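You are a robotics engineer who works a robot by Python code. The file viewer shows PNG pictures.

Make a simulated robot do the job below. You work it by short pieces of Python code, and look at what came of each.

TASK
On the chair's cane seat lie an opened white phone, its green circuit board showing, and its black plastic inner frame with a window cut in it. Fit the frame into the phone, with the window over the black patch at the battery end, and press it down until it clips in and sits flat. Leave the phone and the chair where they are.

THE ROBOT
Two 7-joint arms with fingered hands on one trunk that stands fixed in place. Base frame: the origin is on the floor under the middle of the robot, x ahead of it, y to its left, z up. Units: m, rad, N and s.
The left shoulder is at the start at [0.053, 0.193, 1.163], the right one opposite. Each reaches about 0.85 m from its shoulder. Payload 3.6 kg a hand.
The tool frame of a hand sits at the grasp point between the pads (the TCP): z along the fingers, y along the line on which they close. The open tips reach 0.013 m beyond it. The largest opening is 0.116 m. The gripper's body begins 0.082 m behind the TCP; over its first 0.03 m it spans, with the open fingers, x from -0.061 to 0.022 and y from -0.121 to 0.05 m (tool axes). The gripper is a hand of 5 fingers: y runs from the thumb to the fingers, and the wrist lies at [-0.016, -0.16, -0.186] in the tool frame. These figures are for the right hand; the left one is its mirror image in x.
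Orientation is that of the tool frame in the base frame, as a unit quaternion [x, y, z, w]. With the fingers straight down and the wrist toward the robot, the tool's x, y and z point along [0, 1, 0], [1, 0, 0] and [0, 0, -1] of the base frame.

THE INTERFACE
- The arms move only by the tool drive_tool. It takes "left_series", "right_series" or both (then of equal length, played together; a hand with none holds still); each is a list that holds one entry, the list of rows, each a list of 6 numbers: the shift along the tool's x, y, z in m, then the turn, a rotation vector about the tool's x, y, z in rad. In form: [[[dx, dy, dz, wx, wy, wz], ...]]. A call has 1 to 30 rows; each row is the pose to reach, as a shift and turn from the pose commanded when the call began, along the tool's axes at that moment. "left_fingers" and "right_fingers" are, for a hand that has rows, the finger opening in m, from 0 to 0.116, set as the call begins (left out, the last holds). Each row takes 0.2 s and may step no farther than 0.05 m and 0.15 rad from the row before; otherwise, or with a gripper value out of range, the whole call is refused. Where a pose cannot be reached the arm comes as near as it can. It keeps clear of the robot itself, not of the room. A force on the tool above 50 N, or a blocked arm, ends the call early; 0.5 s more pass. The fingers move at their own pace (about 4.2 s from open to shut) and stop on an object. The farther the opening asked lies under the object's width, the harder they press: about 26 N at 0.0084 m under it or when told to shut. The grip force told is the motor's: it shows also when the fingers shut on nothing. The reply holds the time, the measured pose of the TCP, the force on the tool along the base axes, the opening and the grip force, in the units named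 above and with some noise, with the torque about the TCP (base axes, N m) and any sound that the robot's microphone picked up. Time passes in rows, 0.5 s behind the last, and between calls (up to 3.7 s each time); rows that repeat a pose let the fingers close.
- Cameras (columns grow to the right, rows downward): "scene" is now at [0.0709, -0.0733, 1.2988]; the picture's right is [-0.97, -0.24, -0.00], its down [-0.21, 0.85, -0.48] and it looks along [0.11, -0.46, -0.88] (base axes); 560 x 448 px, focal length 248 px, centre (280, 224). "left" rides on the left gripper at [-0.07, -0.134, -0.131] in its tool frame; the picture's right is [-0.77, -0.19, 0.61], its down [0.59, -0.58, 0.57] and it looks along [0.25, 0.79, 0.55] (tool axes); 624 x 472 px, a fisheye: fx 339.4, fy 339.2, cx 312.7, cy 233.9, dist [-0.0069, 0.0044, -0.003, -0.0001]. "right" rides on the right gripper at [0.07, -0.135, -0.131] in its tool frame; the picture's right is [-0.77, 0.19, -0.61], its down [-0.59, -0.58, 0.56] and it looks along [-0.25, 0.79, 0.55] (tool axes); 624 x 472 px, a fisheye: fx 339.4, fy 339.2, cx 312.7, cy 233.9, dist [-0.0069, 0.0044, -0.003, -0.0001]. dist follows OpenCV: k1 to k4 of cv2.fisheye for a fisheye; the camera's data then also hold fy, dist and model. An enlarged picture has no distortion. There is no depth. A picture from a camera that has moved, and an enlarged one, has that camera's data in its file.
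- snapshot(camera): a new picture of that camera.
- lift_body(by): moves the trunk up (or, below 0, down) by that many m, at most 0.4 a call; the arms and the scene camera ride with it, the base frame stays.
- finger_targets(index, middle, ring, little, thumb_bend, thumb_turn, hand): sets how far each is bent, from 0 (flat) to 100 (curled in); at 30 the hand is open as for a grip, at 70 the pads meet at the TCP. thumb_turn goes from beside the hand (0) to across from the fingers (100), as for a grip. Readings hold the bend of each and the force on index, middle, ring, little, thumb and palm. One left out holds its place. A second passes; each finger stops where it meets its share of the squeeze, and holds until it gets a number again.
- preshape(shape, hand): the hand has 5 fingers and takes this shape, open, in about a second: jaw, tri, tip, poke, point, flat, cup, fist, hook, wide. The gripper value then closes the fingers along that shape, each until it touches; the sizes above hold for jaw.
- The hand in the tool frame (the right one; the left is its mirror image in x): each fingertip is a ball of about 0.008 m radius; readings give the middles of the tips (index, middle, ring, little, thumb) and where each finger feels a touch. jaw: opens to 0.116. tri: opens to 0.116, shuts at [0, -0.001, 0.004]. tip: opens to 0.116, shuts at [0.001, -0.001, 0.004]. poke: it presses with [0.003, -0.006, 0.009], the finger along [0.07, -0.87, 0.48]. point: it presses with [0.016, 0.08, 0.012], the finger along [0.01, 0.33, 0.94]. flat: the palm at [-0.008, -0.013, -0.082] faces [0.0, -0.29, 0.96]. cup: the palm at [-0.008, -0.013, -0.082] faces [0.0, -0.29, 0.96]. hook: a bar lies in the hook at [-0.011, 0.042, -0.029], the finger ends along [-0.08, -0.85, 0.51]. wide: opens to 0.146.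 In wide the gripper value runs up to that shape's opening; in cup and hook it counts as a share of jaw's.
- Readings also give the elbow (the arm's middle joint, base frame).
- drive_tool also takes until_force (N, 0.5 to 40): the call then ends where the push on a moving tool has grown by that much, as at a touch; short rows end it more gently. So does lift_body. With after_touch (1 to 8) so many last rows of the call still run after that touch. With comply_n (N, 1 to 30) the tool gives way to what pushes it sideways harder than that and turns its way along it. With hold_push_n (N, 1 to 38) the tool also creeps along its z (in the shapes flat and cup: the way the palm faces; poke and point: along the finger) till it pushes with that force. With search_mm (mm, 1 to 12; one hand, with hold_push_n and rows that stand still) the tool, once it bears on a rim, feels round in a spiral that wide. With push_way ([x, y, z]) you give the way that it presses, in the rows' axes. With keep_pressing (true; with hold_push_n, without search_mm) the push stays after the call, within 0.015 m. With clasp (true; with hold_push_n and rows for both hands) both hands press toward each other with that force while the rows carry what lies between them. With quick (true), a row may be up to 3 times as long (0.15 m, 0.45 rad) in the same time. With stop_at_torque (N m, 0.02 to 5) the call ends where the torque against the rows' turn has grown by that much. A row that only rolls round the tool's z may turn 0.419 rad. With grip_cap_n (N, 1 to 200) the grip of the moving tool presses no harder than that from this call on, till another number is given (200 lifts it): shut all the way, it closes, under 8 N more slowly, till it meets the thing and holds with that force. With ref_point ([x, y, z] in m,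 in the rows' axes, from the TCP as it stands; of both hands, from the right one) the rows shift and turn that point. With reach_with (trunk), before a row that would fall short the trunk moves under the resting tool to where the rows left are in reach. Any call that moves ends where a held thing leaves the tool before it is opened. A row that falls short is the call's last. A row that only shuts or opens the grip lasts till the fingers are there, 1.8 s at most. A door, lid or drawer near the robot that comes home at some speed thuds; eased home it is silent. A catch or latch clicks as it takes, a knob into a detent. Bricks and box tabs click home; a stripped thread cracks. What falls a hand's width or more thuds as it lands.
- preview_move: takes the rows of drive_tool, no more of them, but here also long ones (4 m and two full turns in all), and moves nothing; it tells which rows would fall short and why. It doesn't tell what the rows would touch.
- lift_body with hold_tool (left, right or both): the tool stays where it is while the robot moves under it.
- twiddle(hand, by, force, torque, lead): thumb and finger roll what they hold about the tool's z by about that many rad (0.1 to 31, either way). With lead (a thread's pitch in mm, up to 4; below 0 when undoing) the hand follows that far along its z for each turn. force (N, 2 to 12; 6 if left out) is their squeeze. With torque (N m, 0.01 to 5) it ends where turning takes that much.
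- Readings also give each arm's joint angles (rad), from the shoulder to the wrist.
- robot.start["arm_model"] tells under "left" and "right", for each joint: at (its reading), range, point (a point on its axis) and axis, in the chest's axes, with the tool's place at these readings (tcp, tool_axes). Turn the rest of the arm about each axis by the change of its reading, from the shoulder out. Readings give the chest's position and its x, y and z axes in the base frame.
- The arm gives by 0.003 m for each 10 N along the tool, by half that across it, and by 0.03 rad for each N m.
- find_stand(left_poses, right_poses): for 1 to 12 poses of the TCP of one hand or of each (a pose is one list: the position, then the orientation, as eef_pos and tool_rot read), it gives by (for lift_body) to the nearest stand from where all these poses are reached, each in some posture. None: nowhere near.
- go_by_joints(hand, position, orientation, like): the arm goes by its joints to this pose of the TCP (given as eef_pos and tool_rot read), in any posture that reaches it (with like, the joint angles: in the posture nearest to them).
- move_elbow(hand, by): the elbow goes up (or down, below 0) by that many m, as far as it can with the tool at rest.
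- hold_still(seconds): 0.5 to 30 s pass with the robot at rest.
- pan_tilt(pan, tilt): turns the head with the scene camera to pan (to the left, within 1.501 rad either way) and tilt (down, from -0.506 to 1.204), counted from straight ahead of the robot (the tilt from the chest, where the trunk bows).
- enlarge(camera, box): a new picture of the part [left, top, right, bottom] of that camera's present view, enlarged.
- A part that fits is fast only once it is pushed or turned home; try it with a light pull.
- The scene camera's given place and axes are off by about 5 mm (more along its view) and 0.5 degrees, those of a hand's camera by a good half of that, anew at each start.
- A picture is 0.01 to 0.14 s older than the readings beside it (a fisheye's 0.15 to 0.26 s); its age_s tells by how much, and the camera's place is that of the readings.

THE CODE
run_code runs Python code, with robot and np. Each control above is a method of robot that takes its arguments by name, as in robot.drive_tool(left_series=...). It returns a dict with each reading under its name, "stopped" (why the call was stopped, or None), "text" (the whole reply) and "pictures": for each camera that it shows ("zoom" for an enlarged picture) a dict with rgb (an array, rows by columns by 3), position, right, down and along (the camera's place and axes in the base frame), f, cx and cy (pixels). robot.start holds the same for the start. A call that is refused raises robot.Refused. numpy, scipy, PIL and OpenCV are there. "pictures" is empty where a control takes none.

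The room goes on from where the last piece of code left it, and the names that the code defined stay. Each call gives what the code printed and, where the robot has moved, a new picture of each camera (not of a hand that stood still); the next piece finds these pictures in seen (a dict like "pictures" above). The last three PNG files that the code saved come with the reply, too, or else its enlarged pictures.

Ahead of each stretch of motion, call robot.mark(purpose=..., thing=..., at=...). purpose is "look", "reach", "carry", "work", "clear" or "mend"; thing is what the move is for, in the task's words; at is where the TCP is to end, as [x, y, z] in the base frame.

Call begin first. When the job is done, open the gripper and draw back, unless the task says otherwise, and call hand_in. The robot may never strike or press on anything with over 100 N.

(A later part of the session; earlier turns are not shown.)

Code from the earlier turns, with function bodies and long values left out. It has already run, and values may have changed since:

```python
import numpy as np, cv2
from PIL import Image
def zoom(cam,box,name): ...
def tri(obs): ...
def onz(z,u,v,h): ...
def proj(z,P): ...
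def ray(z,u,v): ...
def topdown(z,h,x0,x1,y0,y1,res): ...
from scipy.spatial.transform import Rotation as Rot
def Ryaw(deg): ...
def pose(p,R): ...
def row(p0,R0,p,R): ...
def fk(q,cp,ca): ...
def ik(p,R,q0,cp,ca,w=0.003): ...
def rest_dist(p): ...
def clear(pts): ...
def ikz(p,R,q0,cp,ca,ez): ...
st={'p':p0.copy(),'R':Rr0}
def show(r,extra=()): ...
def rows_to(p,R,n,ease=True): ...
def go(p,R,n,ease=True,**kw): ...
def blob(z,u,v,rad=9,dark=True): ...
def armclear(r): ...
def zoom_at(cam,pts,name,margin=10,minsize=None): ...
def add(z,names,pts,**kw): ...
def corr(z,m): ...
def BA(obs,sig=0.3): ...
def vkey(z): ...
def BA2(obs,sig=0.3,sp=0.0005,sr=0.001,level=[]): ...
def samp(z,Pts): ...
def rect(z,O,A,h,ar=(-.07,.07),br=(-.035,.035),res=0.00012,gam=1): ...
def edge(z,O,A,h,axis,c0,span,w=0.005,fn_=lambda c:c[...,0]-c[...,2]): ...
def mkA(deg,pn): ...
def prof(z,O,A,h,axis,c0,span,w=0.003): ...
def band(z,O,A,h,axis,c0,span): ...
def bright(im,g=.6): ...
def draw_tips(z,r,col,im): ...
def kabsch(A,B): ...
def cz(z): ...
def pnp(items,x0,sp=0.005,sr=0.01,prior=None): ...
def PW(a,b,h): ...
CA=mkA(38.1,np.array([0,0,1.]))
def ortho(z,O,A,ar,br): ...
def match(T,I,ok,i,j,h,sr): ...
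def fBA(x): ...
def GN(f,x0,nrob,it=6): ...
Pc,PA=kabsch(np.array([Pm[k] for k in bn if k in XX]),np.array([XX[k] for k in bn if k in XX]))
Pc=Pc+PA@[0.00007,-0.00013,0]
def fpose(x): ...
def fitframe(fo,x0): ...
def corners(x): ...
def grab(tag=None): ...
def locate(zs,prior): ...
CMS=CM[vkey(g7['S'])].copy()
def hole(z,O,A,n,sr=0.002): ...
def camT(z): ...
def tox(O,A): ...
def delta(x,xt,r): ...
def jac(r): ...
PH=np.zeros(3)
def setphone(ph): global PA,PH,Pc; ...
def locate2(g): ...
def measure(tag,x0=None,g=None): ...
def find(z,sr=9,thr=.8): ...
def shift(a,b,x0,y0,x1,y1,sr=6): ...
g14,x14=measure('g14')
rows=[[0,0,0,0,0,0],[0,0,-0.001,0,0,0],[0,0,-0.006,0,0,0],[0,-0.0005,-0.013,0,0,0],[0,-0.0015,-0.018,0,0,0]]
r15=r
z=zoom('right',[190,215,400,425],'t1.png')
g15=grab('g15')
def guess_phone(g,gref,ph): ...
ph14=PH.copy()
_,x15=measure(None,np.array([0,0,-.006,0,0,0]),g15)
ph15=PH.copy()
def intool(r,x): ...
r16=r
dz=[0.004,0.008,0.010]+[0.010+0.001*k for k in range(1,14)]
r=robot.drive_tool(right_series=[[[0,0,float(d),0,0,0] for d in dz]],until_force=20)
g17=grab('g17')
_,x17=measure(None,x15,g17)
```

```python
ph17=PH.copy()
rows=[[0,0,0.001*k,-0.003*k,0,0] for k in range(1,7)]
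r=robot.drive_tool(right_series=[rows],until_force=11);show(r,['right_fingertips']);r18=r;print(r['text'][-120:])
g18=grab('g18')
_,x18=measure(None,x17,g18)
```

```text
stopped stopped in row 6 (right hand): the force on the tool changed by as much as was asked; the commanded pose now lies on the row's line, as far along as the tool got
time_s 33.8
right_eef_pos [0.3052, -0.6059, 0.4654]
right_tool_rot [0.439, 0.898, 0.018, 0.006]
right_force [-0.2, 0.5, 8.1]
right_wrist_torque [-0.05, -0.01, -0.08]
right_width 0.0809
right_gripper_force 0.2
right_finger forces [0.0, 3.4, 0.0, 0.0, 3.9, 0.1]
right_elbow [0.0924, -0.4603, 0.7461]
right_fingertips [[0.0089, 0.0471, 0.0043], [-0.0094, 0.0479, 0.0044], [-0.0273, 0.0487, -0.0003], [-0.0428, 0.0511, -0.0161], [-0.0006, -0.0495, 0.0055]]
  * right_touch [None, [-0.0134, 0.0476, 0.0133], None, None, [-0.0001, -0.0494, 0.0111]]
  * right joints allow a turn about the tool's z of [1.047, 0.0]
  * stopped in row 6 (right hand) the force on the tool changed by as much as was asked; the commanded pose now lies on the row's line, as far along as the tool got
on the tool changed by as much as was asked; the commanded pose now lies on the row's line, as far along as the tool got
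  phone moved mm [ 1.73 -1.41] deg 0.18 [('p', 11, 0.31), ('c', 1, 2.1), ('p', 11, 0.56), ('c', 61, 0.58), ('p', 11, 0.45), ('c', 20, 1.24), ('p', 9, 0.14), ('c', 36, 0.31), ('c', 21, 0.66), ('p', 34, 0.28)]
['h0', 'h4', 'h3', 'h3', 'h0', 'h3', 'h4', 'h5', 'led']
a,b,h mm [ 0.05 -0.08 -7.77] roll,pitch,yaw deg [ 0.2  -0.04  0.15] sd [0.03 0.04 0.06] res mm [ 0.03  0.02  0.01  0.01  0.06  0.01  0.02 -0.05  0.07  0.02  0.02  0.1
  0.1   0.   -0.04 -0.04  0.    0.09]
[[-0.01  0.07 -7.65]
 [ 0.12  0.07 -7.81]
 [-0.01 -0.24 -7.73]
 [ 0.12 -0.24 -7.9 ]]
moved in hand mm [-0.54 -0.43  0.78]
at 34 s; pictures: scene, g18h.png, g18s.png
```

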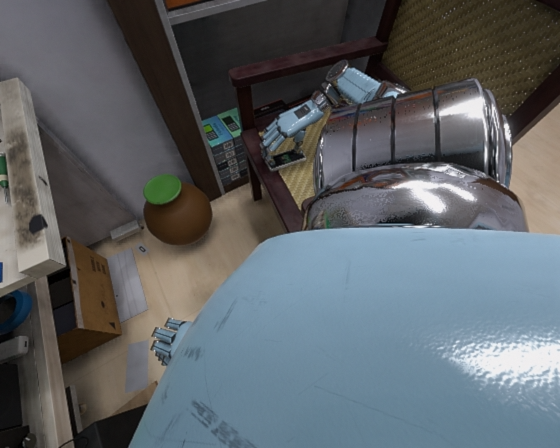

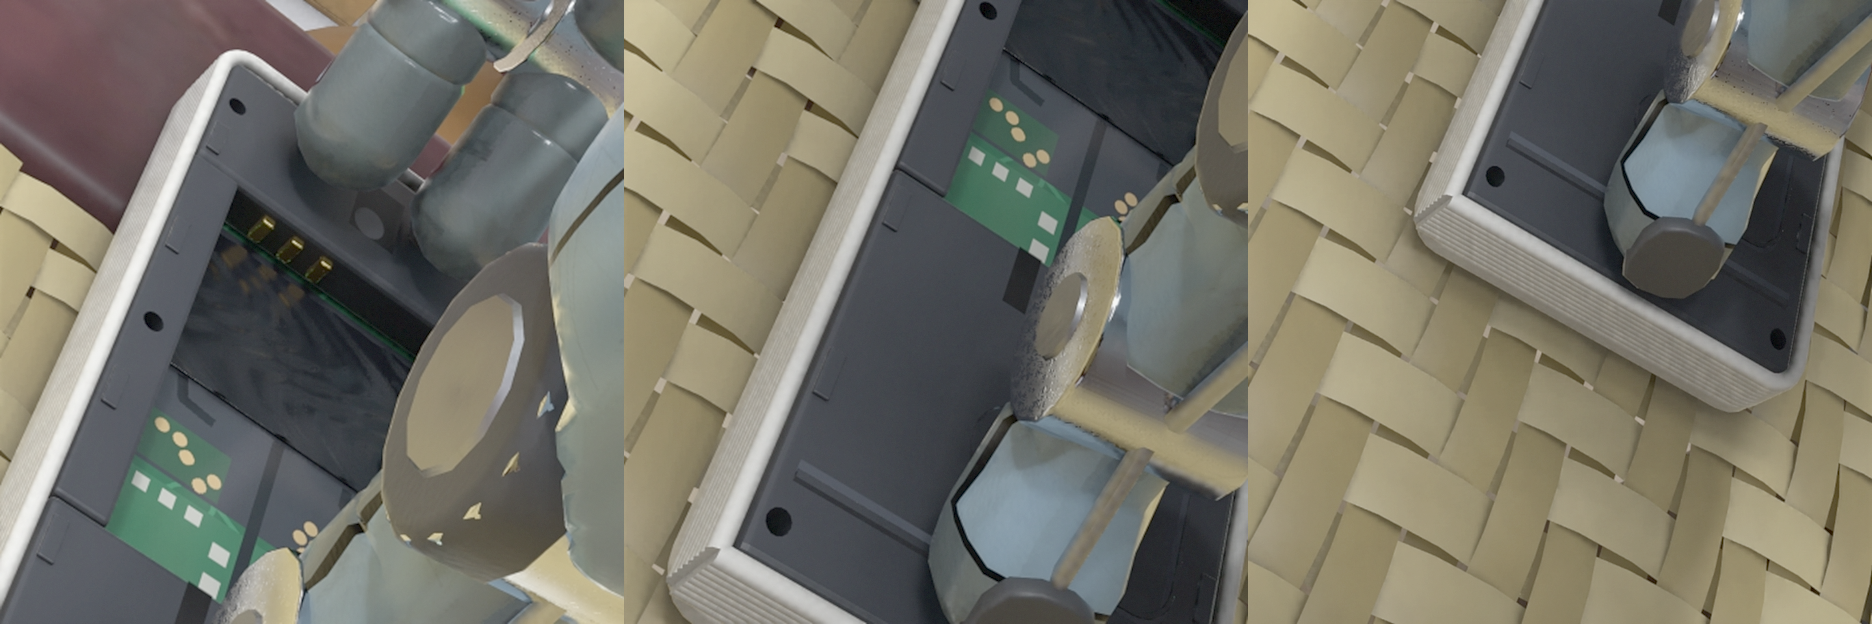

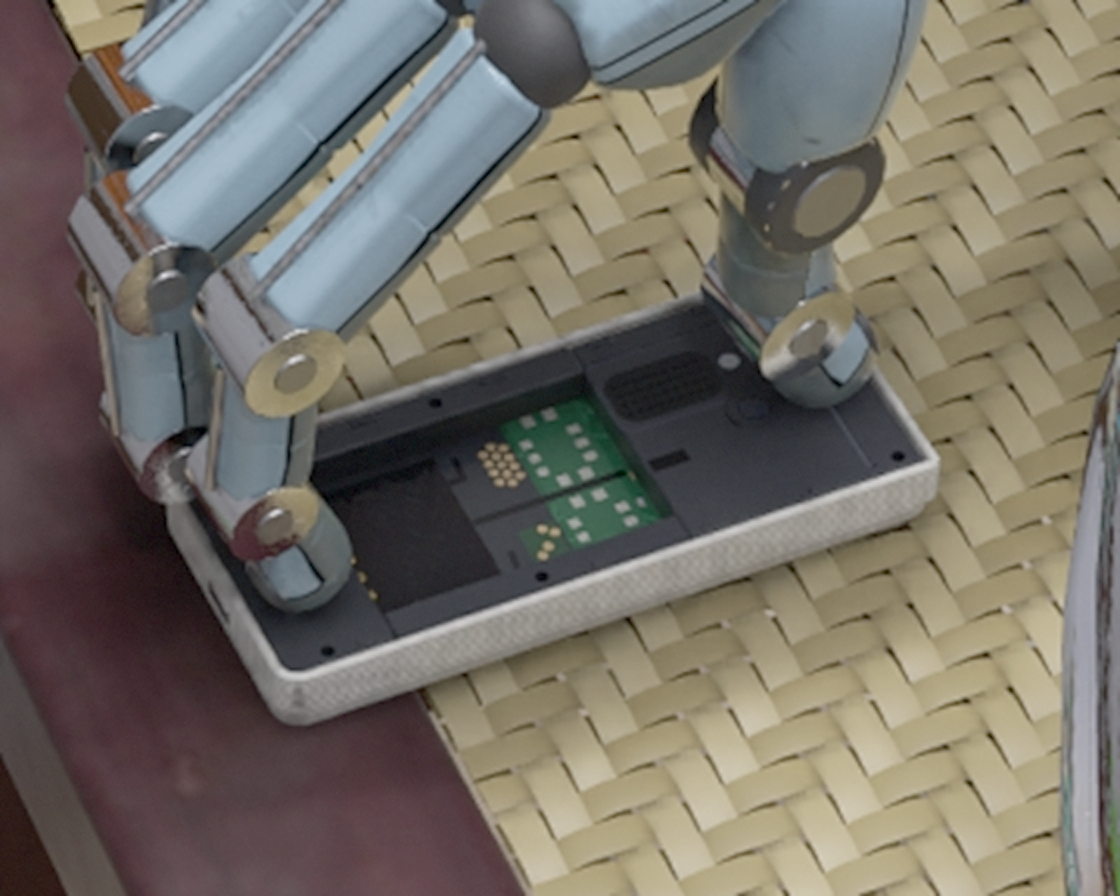

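```python
ph18=PH.copy()
st['p']=np.array(r18['right_eef_pos']);st['R']=Rot.from_quat(r18['right_tool_rot'])
tg=st['p']+[-0.01,0.005,0.125]
robot.mark(purpose='clear',thing='black inner frame',at=[float(v) for v in tg])
r=go(tg,st['R'],7,right_fingers=0.116);show(r);r19=r;print(armclear(r))
PC=np.array([Pc+PA@[a,b,0.008] for a in(-.06,.06) for b in(-.026,.026)])
g19={'far':zoom_at('right',PC,'e1.png',margin=8),'wide':zoom_at('right',PC,'e2.png',margin=45),'S':zoom('scene',[256,133,316,181],'e3.png')}
g19['mid']=g19['near']=g19['far']
Image.fromarray(bright(g19['far']['rgb'])).save('e1.png');Image.fromarray(cv2.resize(bright(g19['S']['rgb']),None,fx=2,fy=2,interpolation=cv2.INTER_CUBIC)).save('e3.png')
setphone(np.r_[guess_phone(g19,g15,ph15)[:2],ph18[2]]);print(PH)
_,x19=measure(None,x18,g19)
```

```text
stopped None
time_s 36.4
right_eef_pos [0.295, -0.6014, 0.5866]
right_tool_rot [0.439, 0.898, 0.014, 0.001]
right_force [-0.1, -0.5, 0.5]
right_wrist_torque [-0.01, 0.03, 0.0]
right_width 0.1166
right_gripper_force 0.0
right_finger forces [0.0, 0.0, 0.0, 0.0, 0.0, 0.1]
right_elbow [0.0251, -0.4679, 0.7953]
  * right joints allow a turn about the tool's z of [1.047, -0.524]
0.176
e1.png 971.3 640.3 -188.9 (624, 624, 3)
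e2.png 636.9 559.7 -21.0 (624, 624, 3)
e3.png 2310.8 224.0 849.3 (448, 560, 3)
[ 0.0022 -0.0012  0.0031]
  phone moved mm [ 1.81 -1.42] deg 0.11 [('c', 43, 0.6), ('p', 33, 0.18), ('c', 50, 0.95), ('p', 34, 0.98), ('c', 47, 0.53), ('p', 33, 0.24), ('c', 43, 0.6), ('p', 33, 0.18), ('c', 43, 0.6), ('p', 33, 0.18)]
['h0', 'h1', 'h4', 'h3', 'h3', 'h0', 'h1', 'h2', 'h3', 'h4', 'h5', 'led']
a,b,h mm [ 0.01 -0.08 -7.75] roll,pitch,yaw deg [0.17 0.01 0.17] sd [0.02 0.03 0.04] res mm [-0.02  0.04  0.03  0.01 -0.04  0.04  0.03 -0.04  0.03 -0.04  0.07 -0.01
 -0.04 -0.01 -0.05  0.04  0.07  0.01  0.13 -0.    0.   -0.06 -0.01  0.04]
[[-0.06  0.09 -7.69]
 [ 0.08  0.09 -7.83]
 [-0.06 -0.24 -7.67]
 [ 0.08 -0.24 -7.81]]
moved in hand mm [-64.57  75.46  72.14]
at 36 s; pictures: scene, right, e2.png, e1.png, e3.png
```

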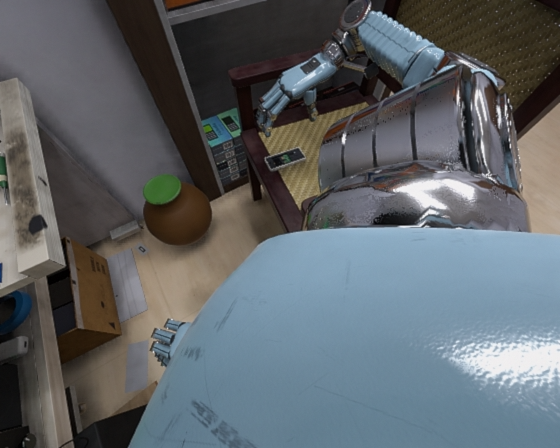

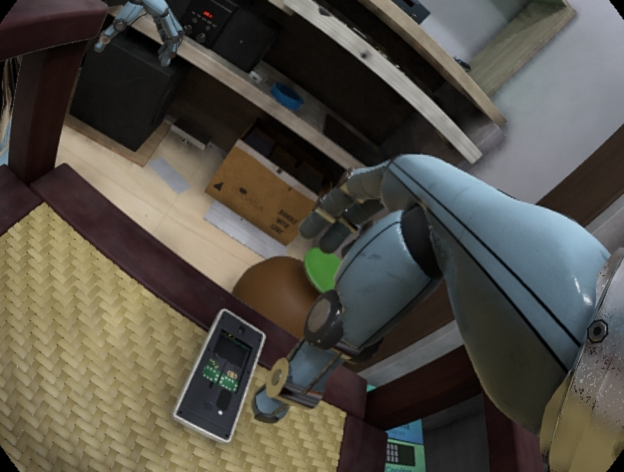

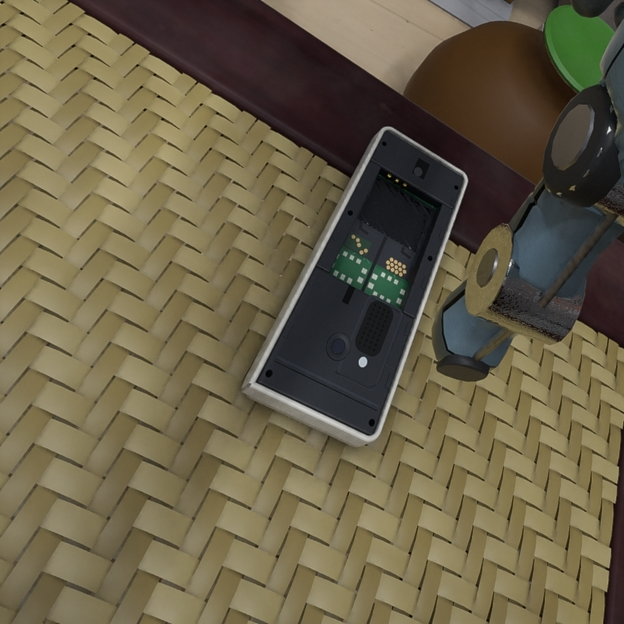

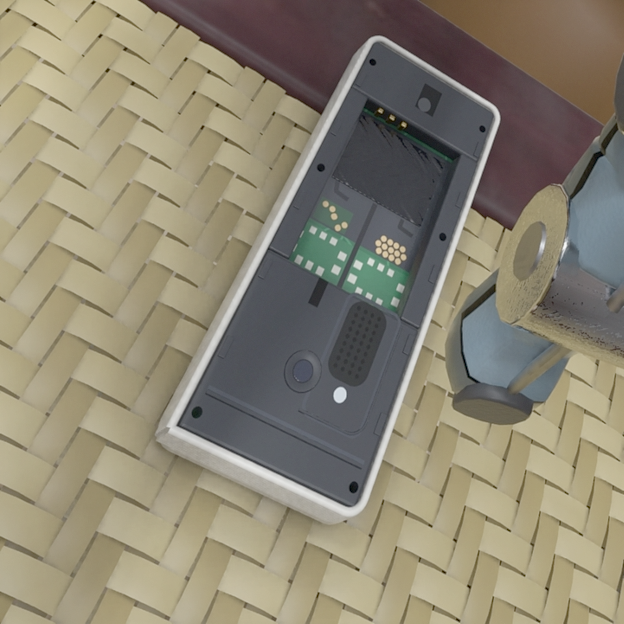

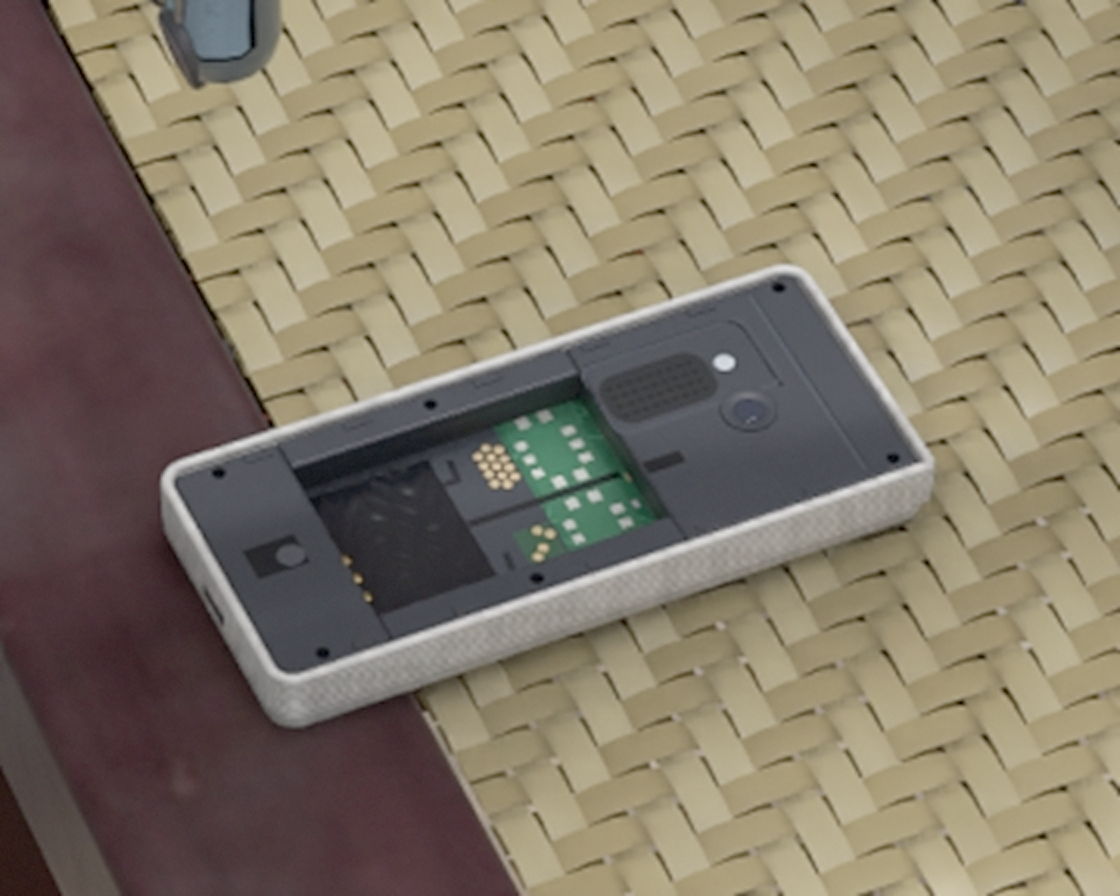

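Request:
hand_in()

```text
Handed in.
```

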